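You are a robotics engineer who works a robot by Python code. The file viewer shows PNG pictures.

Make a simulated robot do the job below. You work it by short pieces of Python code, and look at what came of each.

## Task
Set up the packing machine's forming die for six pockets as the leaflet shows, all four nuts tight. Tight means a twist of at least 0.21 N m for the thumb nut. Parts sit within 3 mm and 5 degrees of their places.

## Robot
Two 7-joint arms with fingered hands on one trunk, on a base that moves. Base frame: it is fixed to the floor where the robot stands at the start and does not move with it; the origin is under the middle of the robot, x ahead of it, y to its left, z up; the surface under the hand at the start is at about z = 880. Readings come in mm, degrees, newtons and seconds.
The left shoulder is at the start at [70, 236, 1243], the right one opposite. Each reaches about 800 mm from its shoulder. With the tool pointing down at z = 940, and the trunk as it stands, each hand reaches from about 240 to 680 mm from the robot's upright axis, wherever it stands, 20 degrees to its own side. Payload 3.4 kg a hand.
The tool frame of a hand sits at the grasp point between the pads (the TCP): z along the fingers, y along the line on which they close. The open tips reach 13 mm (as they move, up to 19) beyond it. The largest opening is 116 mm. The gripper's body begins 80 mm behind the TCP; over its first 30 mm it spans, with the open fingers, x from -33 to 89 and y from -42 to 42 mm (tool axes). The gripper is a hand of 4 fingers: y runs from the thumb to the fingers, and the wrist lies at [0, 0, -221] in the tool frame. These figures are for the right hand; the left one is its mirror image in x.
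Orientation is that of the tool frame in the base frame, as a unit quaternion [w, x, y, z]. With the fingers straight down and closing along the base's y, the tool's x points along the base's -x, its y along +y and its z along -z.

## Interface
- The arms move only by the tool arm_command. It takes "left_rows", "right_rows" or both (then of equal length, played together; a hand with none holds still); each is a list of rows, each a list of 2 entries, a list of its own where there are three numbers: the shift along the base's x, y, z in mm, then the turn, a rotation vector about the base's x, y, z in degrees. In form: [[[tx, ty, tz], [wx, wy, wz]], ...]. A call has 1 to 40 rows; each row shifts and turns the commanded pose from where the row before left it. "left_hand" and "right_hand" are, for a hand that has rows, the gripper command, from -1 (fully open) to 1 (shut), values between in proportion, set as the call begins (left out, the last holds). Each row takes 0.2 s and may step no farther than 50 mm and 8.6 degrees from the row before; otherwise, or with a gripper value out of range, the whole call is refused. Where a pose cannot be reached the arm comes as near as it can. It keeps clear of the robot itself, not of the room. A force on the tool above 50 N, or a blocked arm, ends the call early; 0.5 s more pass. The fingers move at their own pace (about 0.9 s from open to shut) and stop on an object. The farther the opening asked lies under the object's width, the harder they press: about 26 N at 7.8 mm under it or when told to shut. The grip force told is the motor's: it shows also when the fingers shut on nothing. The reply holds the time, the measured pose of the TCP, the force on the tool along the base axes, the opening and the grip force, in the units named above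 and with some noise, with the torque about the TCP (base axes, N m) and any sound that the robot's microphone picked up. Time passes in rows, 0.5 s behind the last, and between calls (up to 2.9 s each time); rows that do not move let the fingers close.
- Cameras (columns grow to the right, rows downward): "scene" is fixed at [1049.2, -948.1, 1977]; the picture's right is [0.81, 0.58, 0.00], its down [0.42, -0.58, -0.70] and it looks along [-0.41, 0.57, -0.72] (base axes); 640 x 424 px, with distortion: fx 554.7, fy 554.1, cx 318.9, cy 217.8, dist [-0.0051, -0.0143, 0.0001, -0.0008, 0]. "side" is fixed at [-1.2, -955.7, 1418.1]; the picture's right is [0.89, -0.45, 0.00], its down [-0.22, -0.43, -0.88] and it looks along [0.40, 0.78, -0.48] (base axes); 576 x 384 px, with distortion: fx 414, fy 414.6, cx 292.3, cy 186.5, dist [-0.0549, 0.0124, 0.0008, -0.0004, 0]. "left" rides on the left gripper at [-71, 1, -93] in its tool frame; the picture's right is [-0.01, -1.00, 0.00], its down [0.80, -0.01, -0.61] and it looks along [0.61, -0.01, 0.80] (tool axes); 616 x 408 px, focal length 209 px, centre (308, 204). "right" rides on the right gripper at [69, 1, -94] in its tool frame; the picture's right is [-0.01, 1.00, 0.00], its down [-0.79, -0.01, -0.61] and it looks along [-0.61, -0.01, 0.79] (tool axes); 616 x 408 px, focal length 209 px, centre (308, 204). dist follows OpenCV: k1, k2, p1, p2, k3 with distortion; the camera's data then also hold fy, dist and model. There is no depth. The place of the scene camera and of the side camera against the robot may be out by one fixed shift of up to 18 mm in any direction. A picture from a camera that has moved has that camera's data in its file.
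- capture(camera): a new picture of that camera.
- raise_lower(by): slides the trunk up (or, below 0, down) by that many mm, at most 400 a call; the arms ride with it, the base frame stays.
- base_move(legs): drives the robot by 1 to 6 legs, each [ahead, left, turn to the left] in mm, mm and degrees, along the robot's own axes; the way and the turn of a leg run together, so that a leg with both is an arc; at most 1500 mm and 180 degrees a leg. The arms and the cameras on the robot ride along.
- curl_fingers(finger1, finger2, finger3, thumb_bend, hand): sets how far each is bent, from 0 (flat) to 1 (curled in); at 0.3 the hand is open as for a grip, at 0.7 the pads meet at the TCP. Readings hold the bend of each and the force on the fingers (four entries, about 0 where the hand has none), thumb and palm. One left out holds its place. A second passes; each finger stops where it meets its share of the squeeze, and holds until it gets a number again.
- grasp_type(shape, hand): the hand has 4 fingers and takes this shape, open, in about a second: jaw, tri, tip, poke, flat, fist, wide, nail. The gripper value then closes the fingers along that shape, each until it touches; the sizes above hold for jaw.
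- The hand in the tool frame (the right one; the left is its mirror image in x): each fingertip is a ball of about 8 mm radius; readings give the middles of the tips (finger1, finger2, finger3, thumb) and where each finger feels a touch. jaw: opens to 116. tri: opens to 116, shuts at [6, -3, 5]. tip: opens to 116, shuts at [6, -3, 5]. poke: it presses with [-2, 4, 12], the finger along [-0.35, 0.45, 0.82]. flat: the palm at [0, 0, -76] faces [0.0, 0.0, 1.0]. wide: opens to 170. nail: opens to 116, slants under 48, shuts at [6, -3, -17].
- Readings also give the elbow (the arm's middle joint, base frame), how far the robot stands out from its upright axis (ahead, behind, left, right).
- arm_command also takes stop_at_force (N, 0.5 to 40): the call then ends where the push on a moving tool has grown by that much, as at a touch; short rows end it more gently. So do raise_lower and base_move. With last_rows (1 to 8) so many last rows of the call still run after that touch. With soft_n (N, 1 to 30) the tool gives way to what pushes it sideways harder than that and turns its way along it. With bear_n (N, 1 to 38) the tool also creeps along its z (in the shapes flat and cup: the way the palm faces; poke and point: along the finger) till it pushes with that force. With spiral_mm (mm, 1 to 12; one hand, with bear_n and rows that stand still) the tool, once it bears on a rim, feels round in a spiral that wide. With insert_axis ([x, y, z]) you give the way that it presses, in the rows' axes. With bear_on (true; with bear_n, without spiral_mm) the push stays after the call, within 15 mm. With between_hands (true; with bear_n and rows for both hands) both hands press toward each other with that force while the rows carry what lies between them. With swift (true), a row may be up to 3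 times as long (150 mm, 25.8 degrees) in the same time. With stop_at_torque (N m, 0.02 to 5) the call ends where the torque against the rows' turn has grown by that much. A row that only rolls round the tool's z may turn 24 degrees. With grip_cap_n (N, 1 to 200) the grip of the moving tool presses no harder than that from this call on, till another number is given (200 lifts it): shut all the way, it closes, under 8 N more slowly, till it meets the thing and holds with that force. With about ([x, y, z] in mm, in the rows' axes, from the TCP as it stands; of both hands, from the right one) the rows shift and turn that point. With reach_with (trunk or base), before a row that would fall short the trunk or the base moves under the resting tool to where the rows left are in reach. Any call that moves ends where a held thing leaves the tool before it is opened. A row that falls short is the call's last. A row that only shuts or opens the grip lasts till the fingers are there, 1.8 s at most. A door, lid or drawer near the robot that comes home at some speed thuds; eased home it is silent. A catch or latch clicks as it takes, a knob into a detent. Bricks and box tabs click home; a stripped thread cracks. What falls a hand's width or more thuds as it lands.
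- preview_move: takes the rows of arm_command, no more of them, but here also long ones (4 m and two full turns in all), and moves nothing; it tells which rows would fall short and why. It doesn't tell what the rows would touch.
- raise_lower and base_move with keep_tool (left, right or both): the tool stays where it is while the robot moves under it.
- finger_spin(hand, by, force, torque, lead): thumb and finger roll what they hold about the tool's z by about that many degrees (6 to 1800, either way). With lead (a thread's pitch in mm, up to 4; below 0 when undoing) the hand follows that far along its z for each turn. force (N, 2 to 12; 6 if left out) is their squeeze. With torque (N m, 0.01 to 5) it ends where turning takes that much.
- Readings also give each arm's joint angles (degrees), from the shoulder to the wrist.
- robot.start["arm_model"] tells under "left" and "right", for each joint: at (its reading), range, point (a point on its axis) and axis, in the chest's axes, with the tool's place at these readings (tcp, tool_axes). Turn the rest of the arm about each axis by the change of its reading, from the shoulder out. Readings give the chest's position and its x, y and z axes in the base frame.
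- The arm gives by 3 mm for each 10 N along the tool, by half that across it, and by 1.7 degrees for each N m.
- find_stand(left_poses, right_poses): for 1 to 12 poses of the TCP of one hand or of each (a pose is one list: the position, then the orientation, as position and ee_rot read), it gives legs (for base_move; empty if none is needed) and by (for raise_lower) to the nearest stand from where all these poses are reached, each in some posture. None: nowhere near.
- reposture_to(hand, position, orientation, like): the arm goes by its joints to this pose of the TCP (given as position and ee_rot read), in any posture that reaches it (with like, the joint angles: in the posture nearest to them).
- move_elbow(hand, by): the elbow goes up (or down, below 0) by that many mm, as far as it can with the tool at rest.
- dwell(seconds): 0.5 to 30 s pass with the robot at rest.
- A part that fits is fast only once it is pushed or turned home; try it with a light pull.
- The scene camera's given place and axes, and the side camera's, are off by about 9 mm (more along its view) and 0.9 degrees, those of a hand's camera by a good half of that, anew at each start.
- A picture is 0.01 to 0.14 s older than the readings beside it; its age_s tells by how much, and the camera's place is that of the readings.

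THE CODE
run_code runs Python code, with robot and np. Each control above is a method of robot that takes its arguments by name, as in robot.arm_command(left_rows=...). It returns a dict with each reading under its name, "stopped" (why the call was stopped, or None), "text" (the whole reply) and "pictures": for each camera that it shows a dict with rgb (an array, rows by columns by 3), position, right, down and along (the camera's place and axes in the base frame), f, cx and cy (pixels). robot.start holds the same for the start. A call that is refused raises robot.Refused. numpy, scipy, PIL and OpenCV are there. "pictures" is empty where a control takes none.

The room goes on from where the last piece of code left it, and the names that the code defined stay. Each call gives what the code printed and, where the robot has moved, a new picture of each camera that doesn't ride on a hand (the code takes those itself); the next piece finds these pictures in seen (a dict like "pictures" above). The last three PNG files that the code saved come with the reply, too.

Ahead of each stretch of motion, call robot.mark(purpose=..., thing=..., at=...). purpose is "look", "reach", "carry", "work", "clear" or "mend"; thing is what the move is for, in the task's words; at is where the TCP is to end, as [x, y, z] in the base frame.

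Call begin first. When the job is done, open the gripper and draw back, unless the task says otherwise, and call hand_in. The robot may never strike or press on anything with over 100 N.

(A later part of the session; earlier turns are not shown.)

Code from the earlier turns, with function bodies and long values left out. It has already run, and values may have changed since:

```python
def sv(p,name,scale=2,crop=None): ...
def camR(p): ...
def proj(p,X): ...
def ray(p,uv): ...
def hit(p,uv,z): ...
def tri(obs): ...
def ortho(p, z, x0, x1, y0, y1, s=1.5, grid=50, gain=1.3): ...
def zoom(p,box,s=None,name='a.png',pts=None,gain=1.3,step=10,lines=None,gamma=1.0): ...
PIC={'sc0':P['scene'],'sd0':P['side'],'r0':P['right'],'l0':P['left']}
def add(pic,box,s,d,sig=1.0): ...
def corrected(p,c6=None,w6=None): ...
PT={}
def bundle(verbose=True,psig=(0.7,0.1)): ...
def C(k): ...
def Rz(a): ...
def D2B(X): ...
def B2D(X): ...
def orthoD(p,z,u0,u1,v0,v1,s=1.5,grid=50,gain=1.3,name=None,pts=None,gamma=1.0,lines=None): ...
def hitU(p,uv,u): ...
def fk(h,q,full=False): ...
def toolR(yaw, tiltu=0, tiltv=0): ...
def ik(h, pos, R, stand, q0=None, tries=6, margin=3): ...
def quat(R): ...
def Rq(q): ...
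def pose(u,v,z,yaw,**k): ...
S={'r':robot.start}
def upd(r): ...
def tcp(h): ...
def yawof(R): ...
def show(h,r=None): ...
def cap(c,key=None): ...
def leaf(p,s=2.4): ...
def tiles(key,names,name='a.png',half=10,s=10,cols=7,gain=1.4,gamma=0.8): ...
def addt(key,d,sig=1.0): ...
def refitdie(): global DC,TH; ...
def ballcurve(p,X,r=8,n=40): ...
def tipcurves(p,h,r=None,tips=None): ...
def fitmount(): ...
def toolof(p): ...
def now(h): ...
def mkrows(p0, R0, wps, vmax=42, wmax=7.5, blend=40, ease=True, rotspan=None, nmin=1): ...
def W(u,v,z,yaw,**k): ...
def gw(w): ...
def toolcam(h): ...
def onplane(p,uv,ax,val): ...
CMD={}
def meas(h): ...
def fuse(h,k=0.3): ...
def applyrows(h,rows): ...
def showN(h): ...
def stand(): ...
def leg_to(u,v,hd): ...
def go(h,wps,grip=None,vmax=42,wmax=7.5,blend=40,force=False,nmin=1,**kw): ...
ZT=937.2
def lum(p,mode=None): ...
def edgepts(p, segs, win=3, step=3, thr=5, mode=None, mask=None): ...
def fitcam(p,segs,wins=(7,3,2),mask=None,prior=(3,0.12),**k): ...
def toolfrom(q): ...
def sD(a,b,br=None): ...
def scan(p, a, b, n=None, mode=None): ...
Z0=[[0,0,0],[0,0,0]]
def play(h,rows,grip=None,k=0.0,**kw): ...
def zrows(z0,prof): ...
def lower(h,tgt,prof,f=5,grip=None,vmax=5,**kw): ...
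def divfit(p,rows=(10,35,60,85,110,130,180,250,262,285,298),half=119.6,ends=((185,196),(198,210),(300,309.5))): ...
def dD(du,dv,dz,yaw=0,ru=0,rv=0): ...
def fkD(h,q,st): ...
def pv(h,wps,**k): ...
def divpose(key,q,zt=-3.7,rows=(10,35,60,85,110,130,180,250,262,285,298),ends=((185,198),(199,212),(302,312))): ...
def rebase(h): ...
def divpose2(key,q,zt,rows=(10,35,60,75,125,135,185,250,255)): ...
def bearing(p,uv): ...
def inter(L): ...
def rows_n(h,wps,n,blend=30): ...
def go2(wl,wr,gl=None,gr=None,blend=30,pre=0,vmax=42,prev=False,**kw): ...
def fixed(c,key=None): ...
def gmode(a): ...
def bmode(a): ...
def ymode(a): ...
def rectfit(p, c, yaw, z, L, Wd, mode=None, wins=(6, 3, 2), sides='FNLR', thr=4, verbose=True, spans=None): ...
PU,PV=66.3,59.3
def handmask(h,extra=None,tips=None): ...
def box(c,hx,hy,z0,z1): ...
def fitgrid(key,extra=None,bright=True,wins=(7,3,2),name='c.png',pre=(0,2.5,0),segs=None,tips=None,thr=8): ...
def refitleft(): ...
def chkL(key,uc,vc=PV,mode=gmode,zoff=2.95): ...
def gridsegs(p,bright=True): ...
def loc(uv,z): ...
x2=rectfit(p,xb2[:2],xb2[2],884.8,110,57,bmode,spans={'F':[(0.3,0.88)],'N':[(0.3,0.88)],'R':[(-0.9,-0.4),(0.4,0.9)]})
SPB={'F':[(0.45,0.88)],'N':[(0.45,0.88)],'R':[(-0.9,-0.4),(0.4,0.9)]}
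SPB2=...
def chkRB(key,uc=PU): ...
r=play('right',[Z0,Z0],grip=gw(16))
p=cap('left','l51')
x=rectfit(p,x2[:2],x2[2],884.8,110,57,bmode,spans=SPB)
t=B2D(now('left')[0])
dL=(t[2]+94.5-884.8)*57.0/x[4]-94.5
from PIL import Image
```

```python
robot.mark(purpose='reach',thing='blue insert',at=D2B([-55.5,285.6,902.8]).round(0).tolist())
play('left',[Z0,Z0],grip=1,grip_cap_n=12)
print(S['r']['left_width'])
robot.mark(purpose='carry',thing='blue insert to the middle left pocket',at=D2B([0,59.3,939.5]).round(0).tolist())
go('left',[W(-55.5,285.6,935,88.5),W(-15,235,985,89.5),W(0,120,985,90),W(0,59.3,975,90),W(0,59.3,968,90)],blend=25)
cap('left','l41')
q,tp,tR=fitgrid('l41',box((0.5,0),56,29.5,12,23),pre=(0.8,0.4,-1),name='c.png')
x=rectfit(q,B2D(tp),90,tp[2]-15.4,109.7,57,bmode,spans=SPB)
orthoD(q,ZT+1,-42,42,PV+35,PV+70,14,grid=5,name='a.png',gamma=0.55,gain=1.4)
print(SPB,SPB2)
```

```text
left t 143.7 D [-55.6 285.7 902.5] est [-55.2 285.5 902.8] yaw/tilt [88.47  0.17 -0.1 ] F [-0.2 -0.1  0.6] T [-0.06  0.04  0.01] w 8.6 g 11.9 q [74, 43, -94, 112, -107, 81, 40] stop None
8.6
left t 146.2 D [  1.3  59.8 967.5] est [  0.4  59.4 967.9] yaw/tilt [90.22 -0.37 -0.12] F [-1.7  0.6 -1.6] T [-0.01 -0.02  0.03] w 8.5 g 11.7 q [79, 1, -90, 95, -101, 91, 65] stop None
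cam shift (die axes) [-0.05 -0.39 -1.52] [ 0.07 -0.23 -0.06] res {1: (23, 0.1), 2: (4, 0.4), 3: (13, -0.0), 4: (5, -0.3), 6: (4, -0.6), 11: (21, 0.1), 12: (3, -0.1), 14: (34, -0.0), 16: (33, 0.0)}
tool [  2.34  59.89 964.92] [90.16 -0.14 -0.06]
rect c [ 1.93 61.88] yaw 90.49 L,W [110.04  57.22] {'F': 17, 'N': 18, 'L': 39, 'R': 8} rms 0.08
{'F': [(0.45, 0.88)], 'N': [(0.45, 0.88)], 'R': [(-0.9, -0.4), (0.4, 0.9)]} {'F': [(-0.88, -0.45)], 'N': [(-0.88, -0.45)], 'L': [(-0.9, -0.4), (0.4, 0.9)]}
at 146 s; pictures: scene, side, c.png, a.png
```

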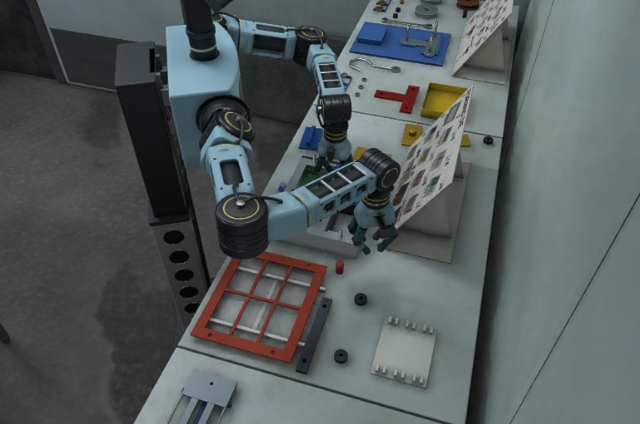

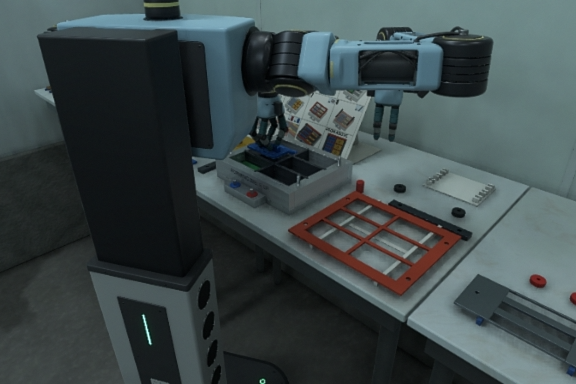

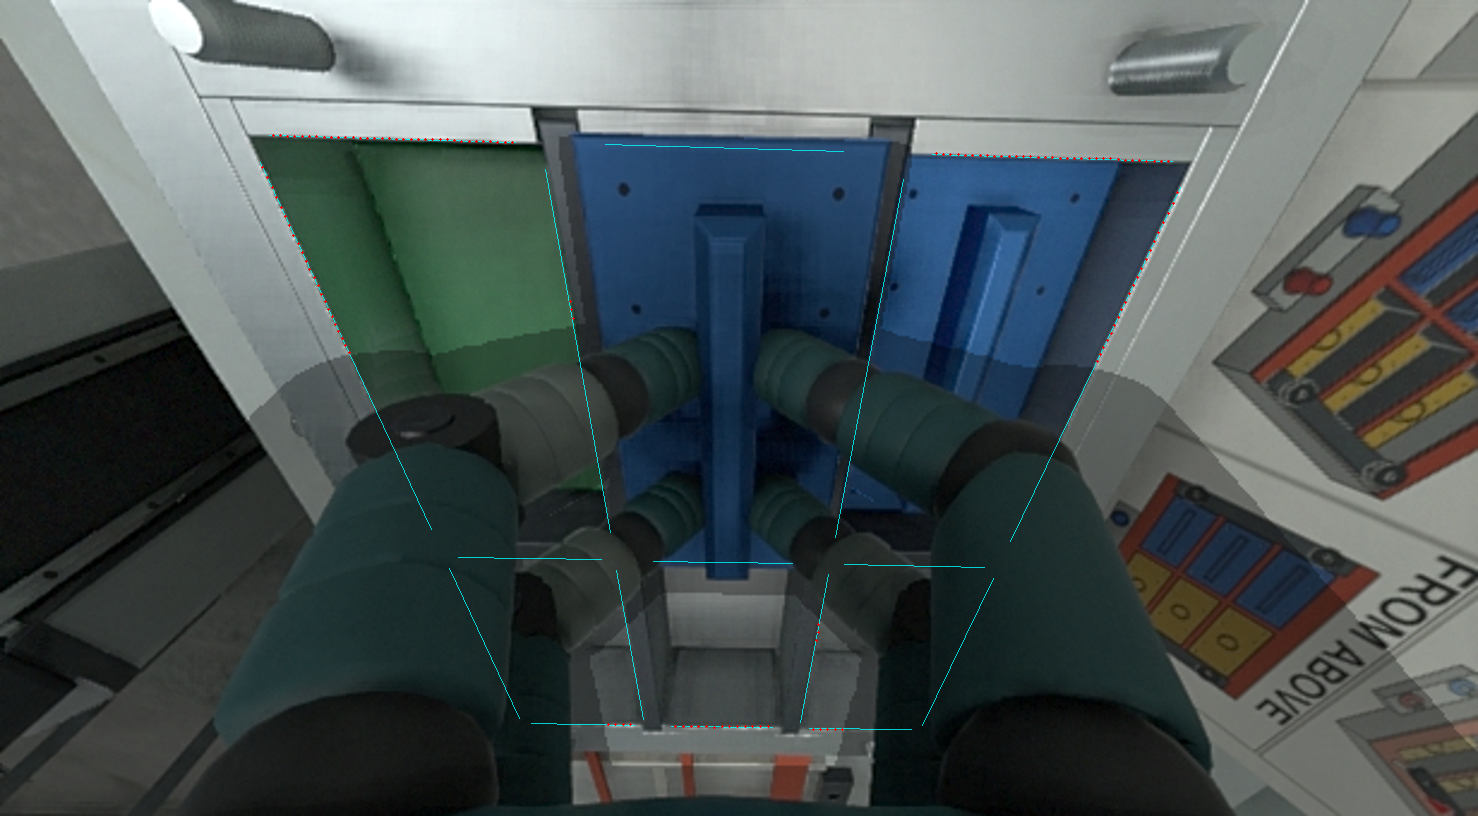

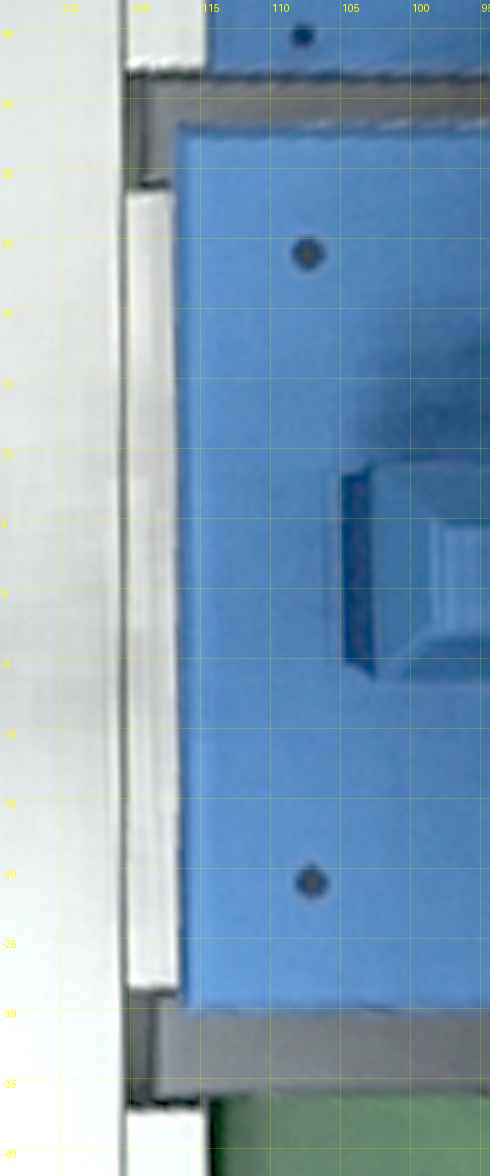

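```python
play('left',[dD(-1.8,-2.6,-1.5,-0.35),dD(0,0,-2.5)])
def chkB(key,uc,vc=PV,mode=bmode,dl=15.4):
    cap('left',key)
    q,tp,tR=fitgrid(key,box((0.5,0),56,29.5,12,23),pre=(0.8,0.4,-1),name=None)
    x=rectfit(q,B2D(tp),90,tp[2]-dl,109.7,57,mode,spans=SPB)
    orthoD(q,ZT+1,uc-42,uc+42,vc+35,vc+70,14,grid=5,name='a.png',gamma=0.55,gain=1.4);print('cam',B2D(q['position']).round(1));return q,tp,tR,x
q,tp,tR,x=chkB('l42',0)
```

```text
left t 147.0 D [ -0.2  57.1 963. ] est [ -1.4  56.8 963.9] yaw/tilt [89.75  0.04  0.13] F [-0.1 -0.1 -1.1] T [-0.   -0.01  0.02] w 8.5 g 12.0 q [78, 0, -91, 96, -102, 90, 65] stop None
cam shift (die axes) [-0.54 -1.24 -0.82] [-0.04 -0.37 -0.08] res {1: (25, 0.1), 2: (4, -0.0), 3: (14, 0.1), 4: (4, -0.2), 5: (2, -0.3), 6: (6, -0.5), 11: (25, -0.0), 12: (5, -0.1), 13: (16, 0.2), 14: (36, 0.0), 15: (34, 0.1), 16: (34, -0.1)}
tool [  0.62  56.21 961.21] [89.66  0.41  0.09]
rect c [ 0.37 58.4 ] yaw 89.92 L,W [109.98  57.21] {'F': 17, 'N': 18, 'L': 38, 'R': 8} rms 0.05
cam [   1.1  117.3 1055.8]
at 147 s; pictures: scene, side, a.png
```

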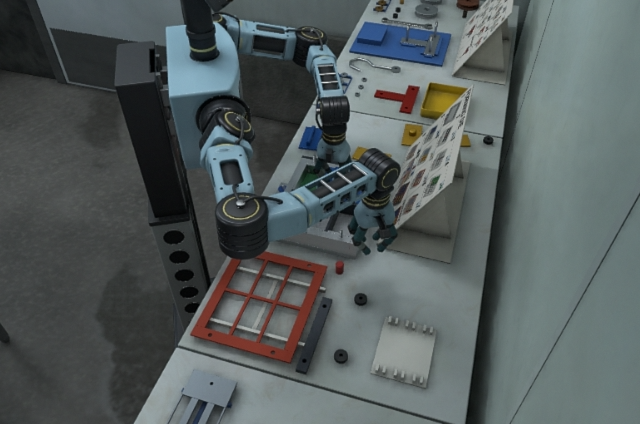

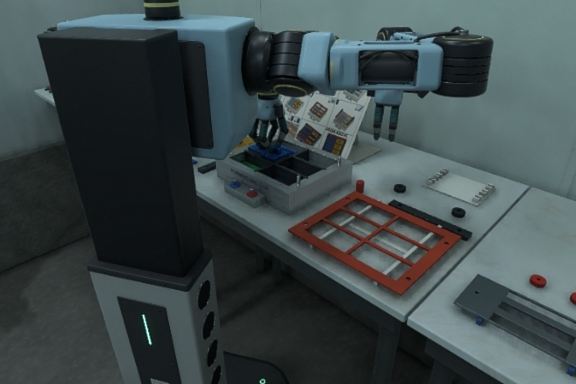

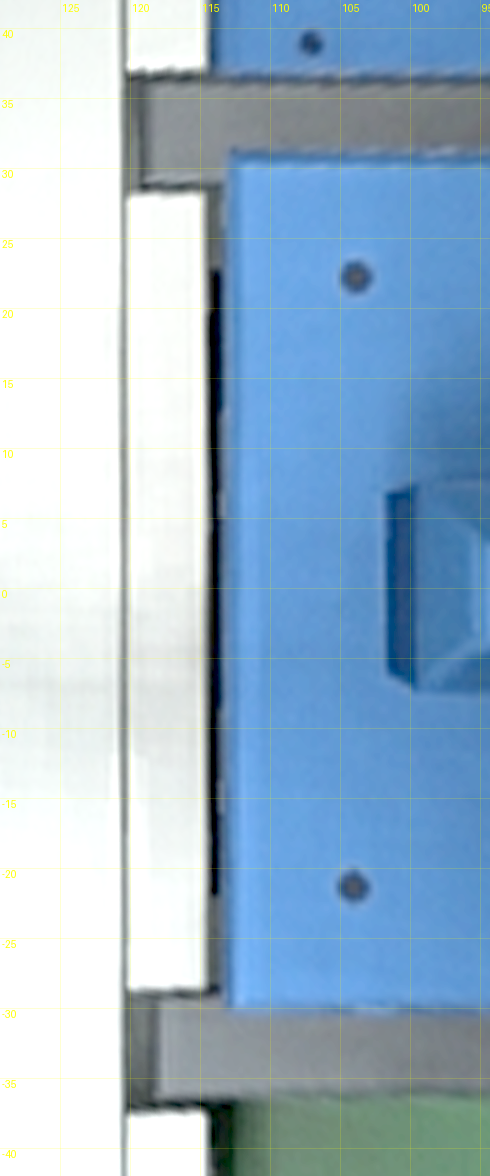

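```python
play('left',[dD(-0.4,0.85,-0.5,0.05)]+zrows(962.5,[(955,1.0),(939.5,2.8)]),stop_at_force=3.5)
cap('left','l43');Image.fromarray(np.clip((PIC['l43']['rgb']/255.)**0.7*300,0,255).astype(np.uint8)).resize((1232,816)).save('l43.png')
```

```text
left t 150.5 D [ -1.6  56.8 940. ] est [ -1.8  57.7 940.4] yaw/tilt [89.65 -0.06  0.05] F [ 0.4 -0.4 -2.1] T [-0.   -0.01  0.  ] w 8.0 g 11.5 q [77, 0, -93, 95, -104, 88, 65] stop None
at 150 s; pictures: scene, side, l43.png
```

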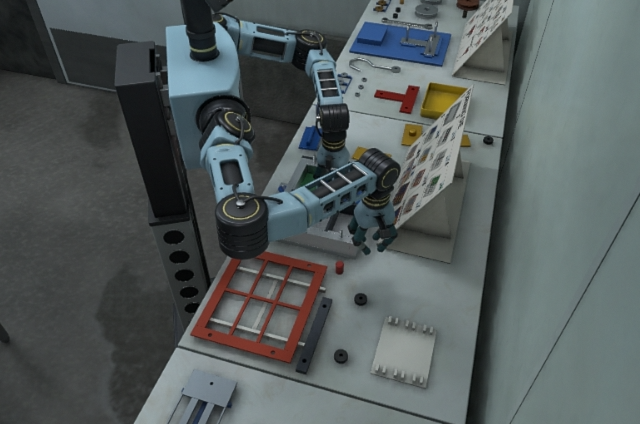

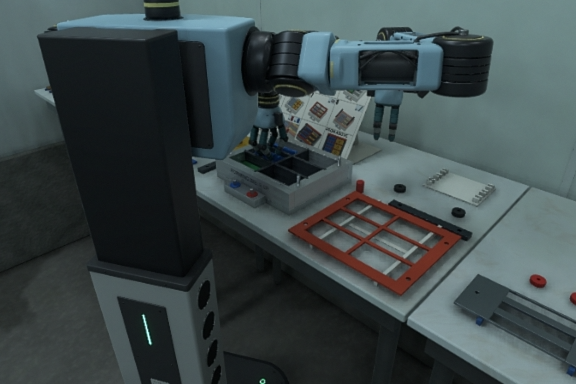

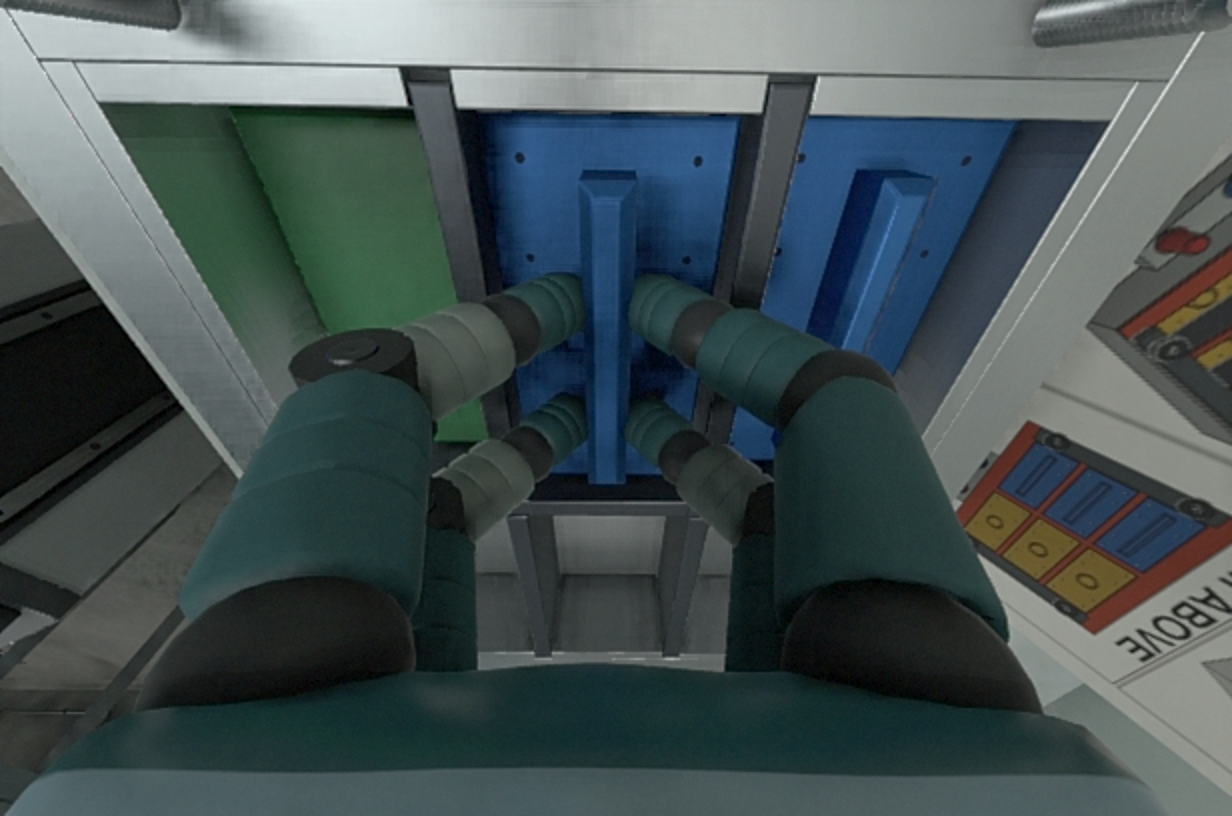

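```python
robot.mark(purpose='clear',thing='blue insert',at=D2B([-1.8,57.7,965]).round(0).tolist())
play('left',[Z0,Z0,dD(0,0,10),dD(0,0,14)],grip=gw(16))
cap('left','l44');Image.fromarray(np.clip((PIC['l44']['rgb']/255.)**0.7*300,0,255).astype(np.uint8)).resize((1232,816)).save('l44.png')
robot.mark(purpose='reach',thing='third blue insert',at=D2B([-143.8,301.5,902.8]).round(0).tolist())
go('left',[W(-5,75,995,90),W(-100,235,990,94),W(-143.8,301.5,950,96.2),W(-143.8,301.5,925,96.2)],grip=gw(24),blend=25)
p=cap('left','l45')
x=rectfit(p,(-143.8,301.5),96.2,887.3,109.7,57,bmode,spans=SPB)
Image.fromarray(np.clip((PIC['l45']['rgb']/255.)**0.7*300,0,255).astype(np.uint8)).resize((1232,816)).save('l45.png')
```

```text
left t 152.5 D [ -3.1  58.3 963.6] est [ -1.8  57.7 964.4] yaw/tilt [89.7   0.01  0.17] F [1.  0.1 0.1] T [0. 0. 0.] w 16.1 g 0.0 q [78, 1, -91, 96, -102, 90, 65] stop None
left t 155.1 D [-144.5  300.6  923.8] est [-144.   301.2  924.6] yaw/tilt [96.14  0.05  0.15] F [-0.4  1.  -0.1] T [ 0.02 -0.04 -0.01] w 23.6 g 0.0 q [72, 61, -93, 132, -109, 82, 49] stop None
rect c [-145.99  300.28] yaw 95.99 L,W [107.97  56.21] {'F': 14, 'N': 15, 'L': 31, 'R': 7} rms 0.09
at 155 s; pictures: scene, side, l44.png, l45.png
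```

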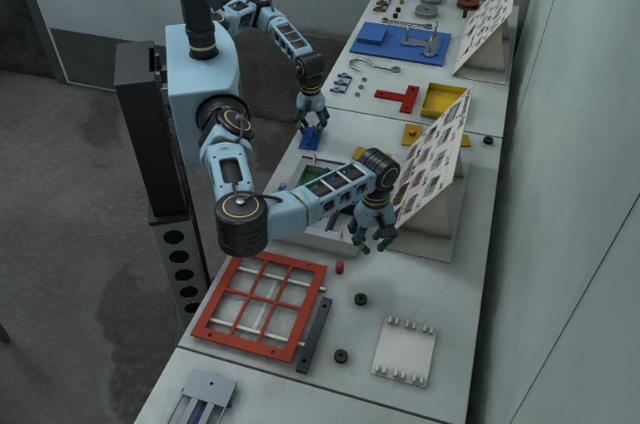

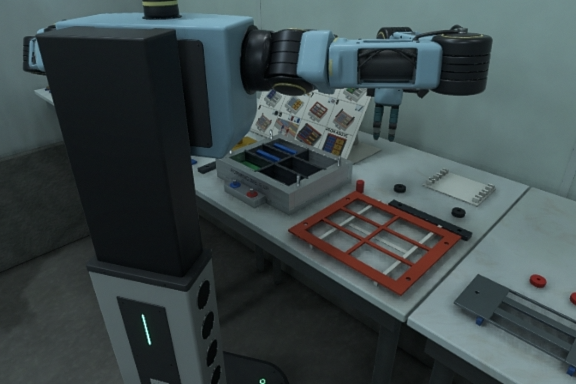

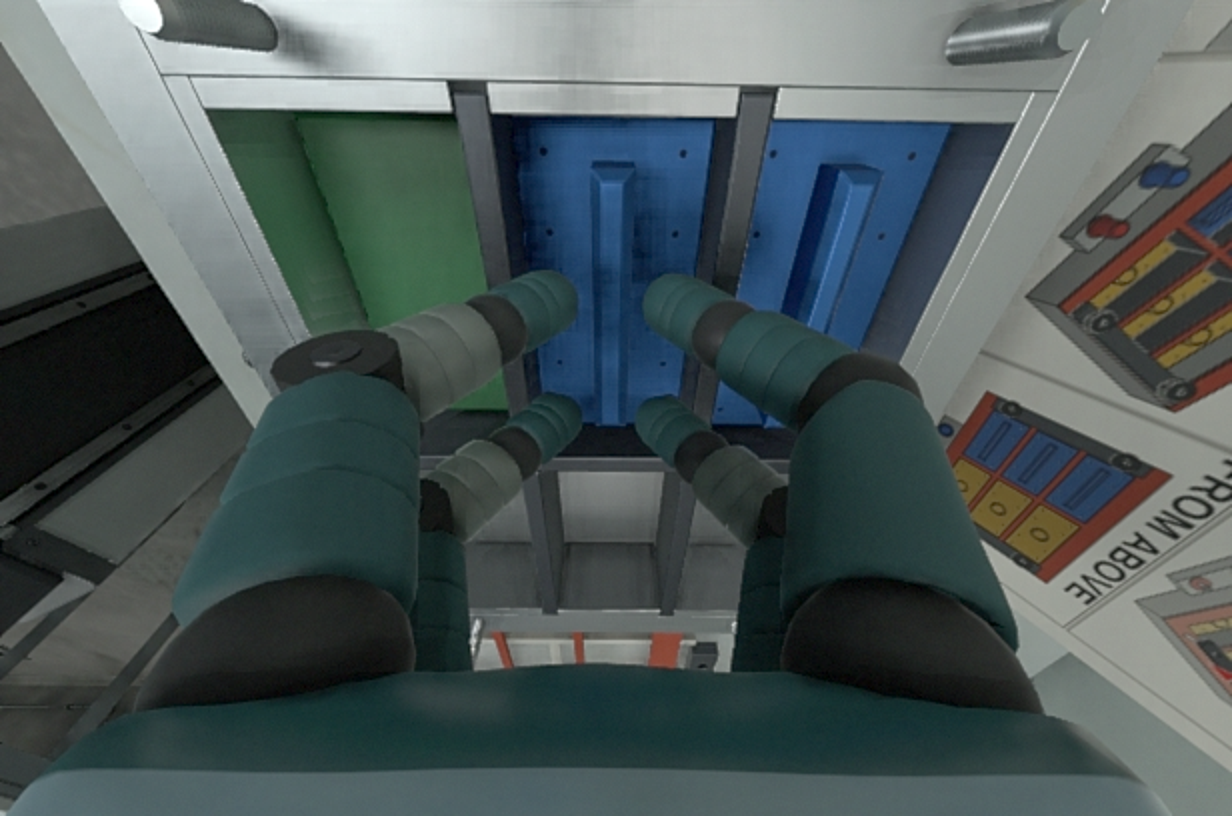

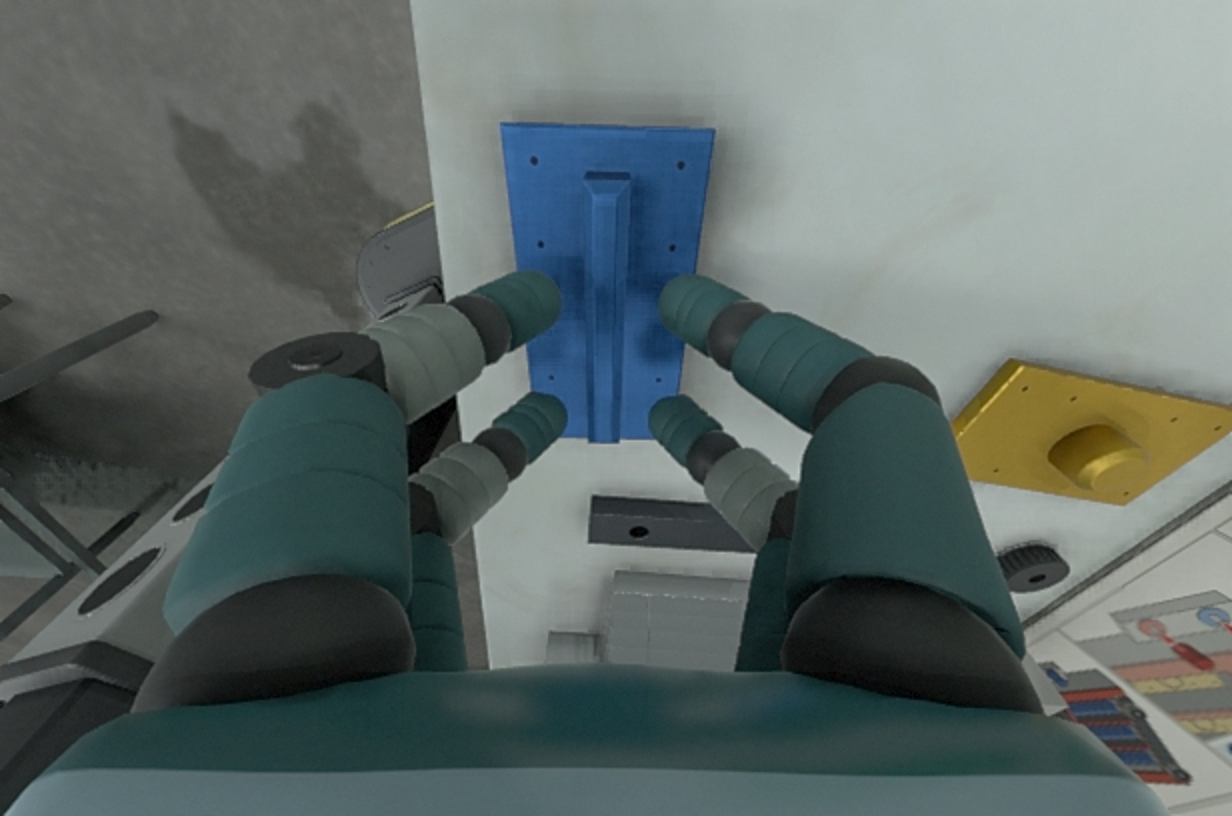

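```python
def relfit(key,c,yaw,mode=bmode,spans=SPB,L=110.0,Wd=57.2,z=886,sides='FNLR'):
    p=C(key);tp,tR=toolfrom(p);cz=p['position'][2]
    for i in range(3):
        x=rectfit(p,c,yaw,z,L,Wd,mode,spans=spans,verbose=(i==2),sides=sides);s=(L+Wd)/(x[3]+x[4]);z=cz-(cz-z)*s;c=x[:2];yaw=x[2]
    t=B2D(tp);print('tool',t.round(2),yawof(tR).round(2),'rel',(x[:2]-t[:2]).round(2),'dL',(t[2]-z).round(2),'dyaw',(x[2]-yawof(tR)[0]).round(2));return x[:2]-t[:2],t[2]-z,x[2]-yawof(tR)[0]
relfit('l40',(-56,286.6),88.6)
d,dl,dy=relfit('l45',(-146,300.3),96)
```

```text
rect c [-56.05 287.72] yaw 88.59 L,W [109.87  57.33] {'F': 17, 'N': 18, 'L': 38, 'R': 12} rms 0.07
tool [-55.46 285.6  902.82] [88.48  0.22 -0.06] rel [-0.59  2.11] dL 15.95 dyaw 0.11
rect c [-145.9   299.17] yaw 95.98 L,W [109.95  57.26] {'F': 14, 'N': 15, 'L': 31, 'R': 7} rms 0.08
tool [-144.49  300.57  923.79] [96.14  0.05  0.15] rel [-1.4  -1.41] dL 38.91 dyaw -0.16
at 155 s; pictures: none, as the robot has not moved
```

```python
play('left',[dD(-0.9,-1.4,-10,-0.15),dD(0,0,-8),dD(0,0,-4.8)])
cap('left','l46');d,dl,dy=relfit('l46',(-146,299.3),96)
if abs(d[0])<3 and abs(d[1])<4 and 13.8<dl<17.5:
    play('left',[Z0,Z0],grip=1,grip_cap_n=12)
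    print(S['r']['left_width'])
    cap('left','l47');d,dl,dy=relfit('l47',(-146,299.3),96)
```

```text
left t 156.1 D [-145.2  301.2  902.2] est [-144.9  299.8  901.8] yaw/tilt [96.21 -0.13  0.14] F [ 0.9 -0.3  1.3] T [-0.01 -0.03 -0.02] w 23.8 g 0.0 q [70, 60, -94, 130, -113, 80, 48] stop None
rect c [-145.86  300.62] yaw 96.17 L,W [109.89  57.32] {'F': 17, 'N': 17, 'L': 38, 'R': 12} rms 0.06
tool [-145.23  301.17  902.17] [96.21 -0.13  0.14] rel [-0.63 -0.55] dL 15.82 dyaw -0.04
left t 157.4 D [-145.2  300.9  901.7] est [-144.9  299.8  901.8] yaw/tilt [96.19 -0.1   0.12] F [ 0.  -0.   1.3] T [ 0.02  0.03 -0.04] w 8.0 g 11.8 q [70, 60, -95, 130, -113, 80, 49] stop None
8.0
rect c [-145.82  300.71] yaw 96.19 L,W [109.96  57.25] {'F': 17, 'N': 17, 'L': 38, 'R': 10} rms 0.06
tool [-145.18  300.9   901.71] [96.19 -0.1   0.12] rel [-0.63 -0.19] dL 15.34 dyaw -0.0
at 157 s; pictures: scene, side
```

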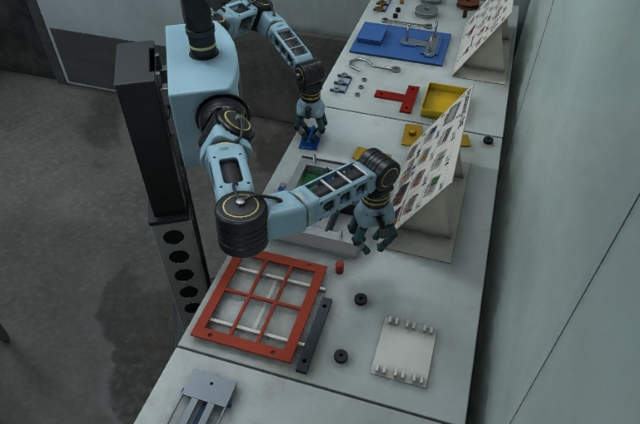

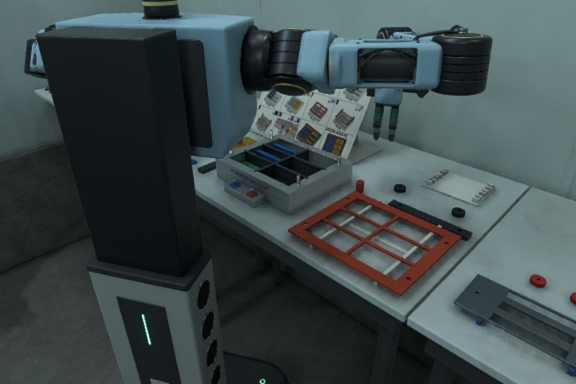

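```python
robot.mark(purpose='carry',thing='blue insert to the near left pocket',at=D2B([-66.3,59.3,939.5]).round(0).tolist())
go('left',[W(-144.9,299.8,940,96.2),W(-120,245,1002,94),W(-66.6,59.3,1004,90),W(-66.6,59.3,975,90),W(-66.6,59.3,967.5,90)],blend=14)
q,tp,tR,x=chkB('l48',-PU)
```

```text
left t 160.0 D [-68.1  60.3 965.8] est [-67.   59.6 967. ] yaw/tilt [89.92 -0.19  0.22] F [-0.3  0.5 -1.4] T [ 0.02 -0.04 -0.02] w 8.1 g 11.6 q [79, 6, -92, 112, -102, 91, 76] stop None
cam shift (die axes) [ 0.52 -1.26  0.45] [ 0.03 -0.15  0.15] res {0: (18, 0.2), 2: (14, 0.0), 3: (4, 0.1), 9: (43, 0.0), 10: (2, -0.5), 11: (16, -0.1), 13: (1, 0.4), 15: (32, -0.1), 16: (28, 0.1)}
tool [-66.32  59.52 965.21] [90.07 -0.04  0.25]
rect c [-66.61  59.4 ] yaw 90.5 L,W [110.01  57.13] {'F': 17, 'N': 17, 'L': 38, 'R': 9} rms 0.07
cam [ -65.5  120.4 1060. ]
at 160 s; pictures: scene, side, a.png
```

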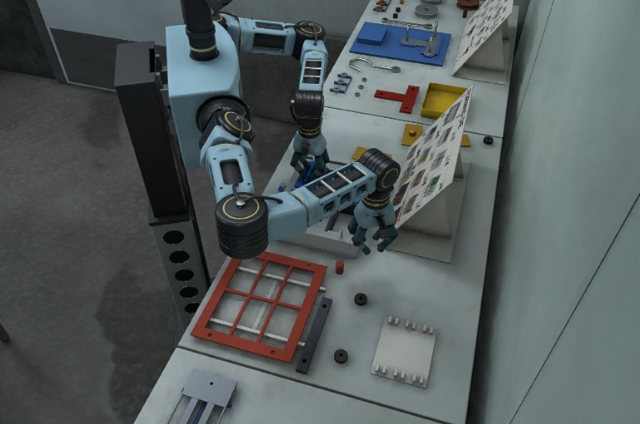

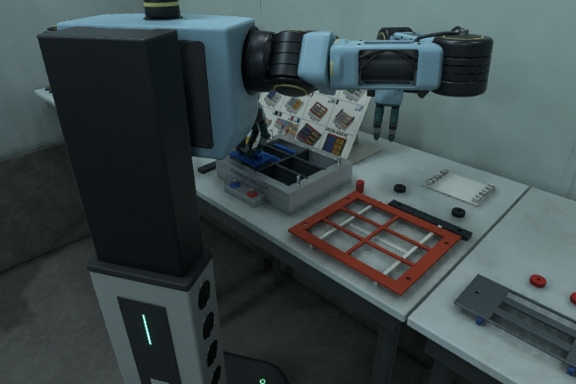

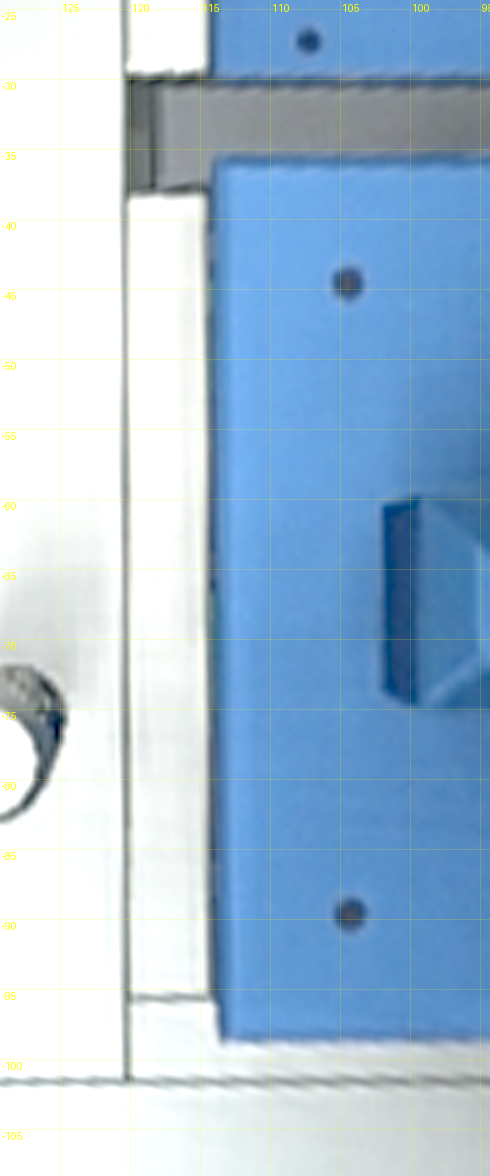

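```python
play('left',[dD(-0.05,-0.15,-2,-0.42),dD(0,0,-2)]+zrows(962.5,[(955,1.0),(939.5,2.8)]),stop_at_force=3.5)
cap('left','l49');Image.fromarray(np.clip((PIC['l49']['rgb']/255.)**0.7*300,0,255).astype(np.uint8)).resize((1232,816)).save('l49.png')
```

```text
left t 163.7 D [-67.7  59.  941.6] est [-67.1  59.5 940. ] yaw/tilt [89.52 -0.17  0.08] F [ 0.  -0.3 -1.5] T [-0.03  0.01  0.  ] w 8.1 g 12.4 q [77, 6, -96, 111, -105, 89, 75] stop None
at 164 s; pictures: scene, side, l49.png
```

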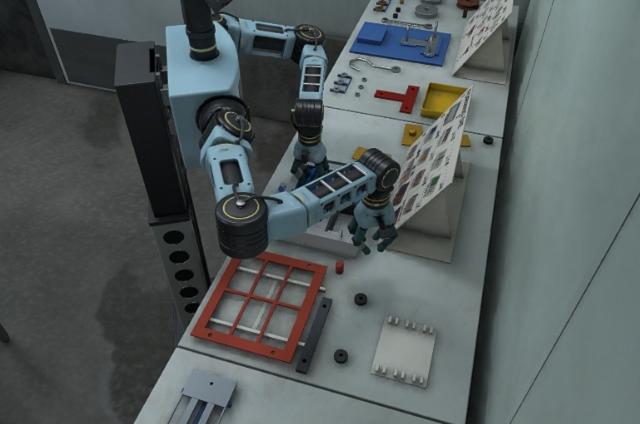

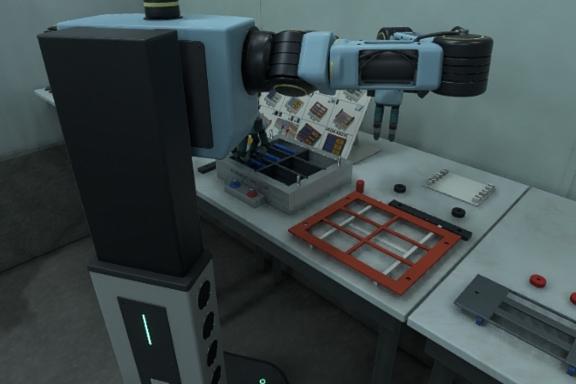

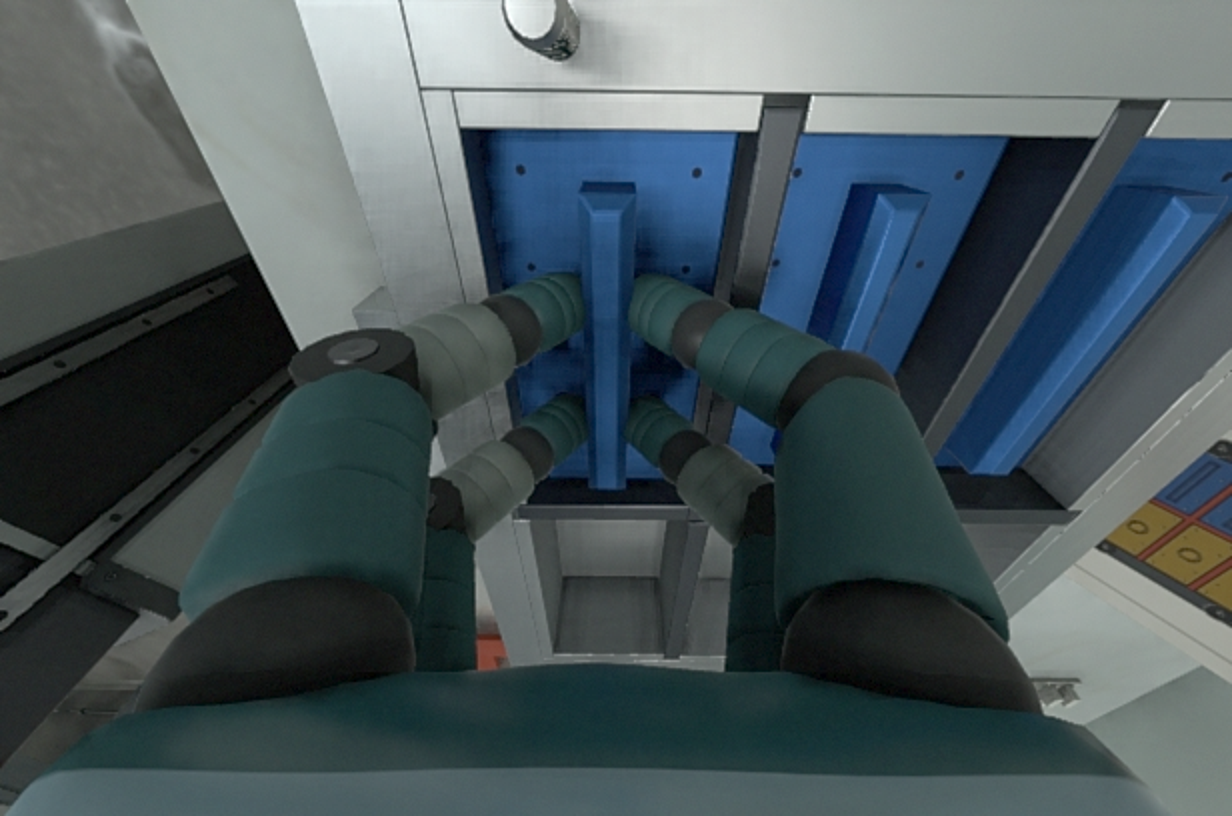

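```python
print({k:B2D(v).round(1).tolist() for k,v in PT.items()})
for k in PIC:
    if k.startswith('l'):
        p=C(k);pts=proj(p,np.array([D2B([160,415,887]),D2B([290,420,887]),D2B([400,455,890])]));dd=(D2B([290,420,887])-p['position'])@p['along']
        if dd>0 and (pts[1]>0).all() and pts[1][0]<616 and pts[1][1]<408: print(k,B2D(p['position']).round(0),pts.round(0).tolist())
```

```text
{'b3FL': [295.2, -143.2, 885.1], 'b3FR': [281.6, -197.5, 885.0], 'b3NL': [188.9, -115.9, 885.0], 'b3NR': [175.2, -171.5, 884.8], 'bLF': [36.4, 197.6, 890.2], 'bLN': [-113.3, 192.3, 890.0], 'bR1': [87.6, -309.7, 890.2], 'bR2': [87.6, -460.5, 890.1], 'capB': [-163.9, 450.7, 907.6], 'capR': [89.9, -189.2, 907.4], 'd1L': [250.6, -247.5, 926.8], 'd1R': [251.2, -485.8, 927.2], 'd2L': [291.1, -266.6, 926.9], 'd2R': [292.8, -467.3, 927.1], 'd3L': [331.5, -247.4, 927.1], 'd3R': [331.6, -485.9, 927.1], 'dFL': [118.9, 140.4, 937.0], 'dFR': [119.9, -140.2, 937.4], 'dNL': [-119.2, 140.4, 937.3], 'dNR': [-119.1, -140.2, 937.0], 'fLF': [16.7, -207.4, 895.1], 'fLN': [-134.3, -207.8, 895.1], 'fRF': [16.3, -464.7, 895.2], 'fRN': [-134.5, -464.4, 895.2], 'fcLF': [60.0, -195.0, 894.8], 'fcLN': [-177.7, -195.4, 894.7], 'fcRF': [60.6, -476.2, 895.0], 'fcRN': [-177.8, -475.9, 895.0], 'g1FL': [-23.4, 489.3, 891.9], 'g1FR': [-24.6, 381.2, 891.8], 'g1NL': [-79.3, 490.4, 891.8], 'g1NR': [-79.7, 381.1, 891.7], 'g2FL': [95.6, 446.9, 891.9], 'g2FR': [63.5, 343.3, 891.8], 'g2NL': [43.1, 463.7, 891.9], 'g2NR': [10.4, 359.4, 891.8], 'g3FL': [408.1, -148.5, 891.9], 'g3FR': [408.5, -256.3, 891.9], 'g3NL': [350.2, -148.9, 891.7], 'iFL': [94.9, 114.2, 937.1], 'iFR': [94.4, -114.5, 937.2], 'iNL': [-95.0, 114.1, 937.3], 'iNR': [-94.7, -114.3, 937.1], 'n1': [163.5, -263.2, 892.5], 'n2': [160.3, -424.8, 892.4], 'n3': [106.3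, 184.2, 892.4], 'nipB': [-140.1, 33.1, 914.5], 'nipR': [-139.7, -33.5, 914.4], 'sFL': [75.1, 129.0, 963.5], 'sFR': [75.3, -129.4, 963.6], 'sNL': [-74.9, 130.1, 963.9], 'sNR': [-75.5, -129.6, 964.1], 'y1FL': [119.0, 294.0, 885.2], 'y1FR': [113.9, 237.3, 884.9], 'y1NL': [10.5, 303.6, 885.0], 'y1NR': [5.9, 246.3, 884.9]}
l0 [ 231.  190. 1287.] [[207.0, 132.0], [156.0, 53.0], [71.0, -39.0]]
at 164 s; pictures: none, as the robot has not moved
```

```python
print(list(PIC.keys()))
orthoD(C('l0'),886,80,480,300,560,2.6,grid=20,name='a.png',gamma=0.7)
p=fixed('scene','s49');orthoD(p,886,80,480,300,560,2.6,grid=20,name='b.png',gamma=0.7)
zoom(p,(330,90,520,200),name='c.png',step=0,gamma=0.8)
```

```text
['sc0', 'sd0', 'r0', 'l0', 'r1', 'l1', 'r2', 'r3', 'r4', 'l4', 'r5', 'l5', 'r6', 'r7', 'r8', 'r9', 'r10', 'r11', 'r12', 'r13', 'r14', 'r15', 'r16', 'r17', 'r18', 'r19', 'l20', 'r21', 'r22', 'r23', 'r24', 'r25', 'r26', 'r27', 'r28', 'l29', 'l30', 'r30', 'l31', 'l32', 'l33', 'l34', 'l35', 'l36', 'l37', 'l38', 'l39', 'l40', 'l41', 'l42', 'l43', 'r44', 'r45', 'l45', 'r46', 'r47', 'r48', 'r49', 'r50', 'l51', 'l44', 'l46', 'l47', 'l48', 'l49']
(h, q, st)
at 164 s; pictures: a.png, b.png, c.png
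```

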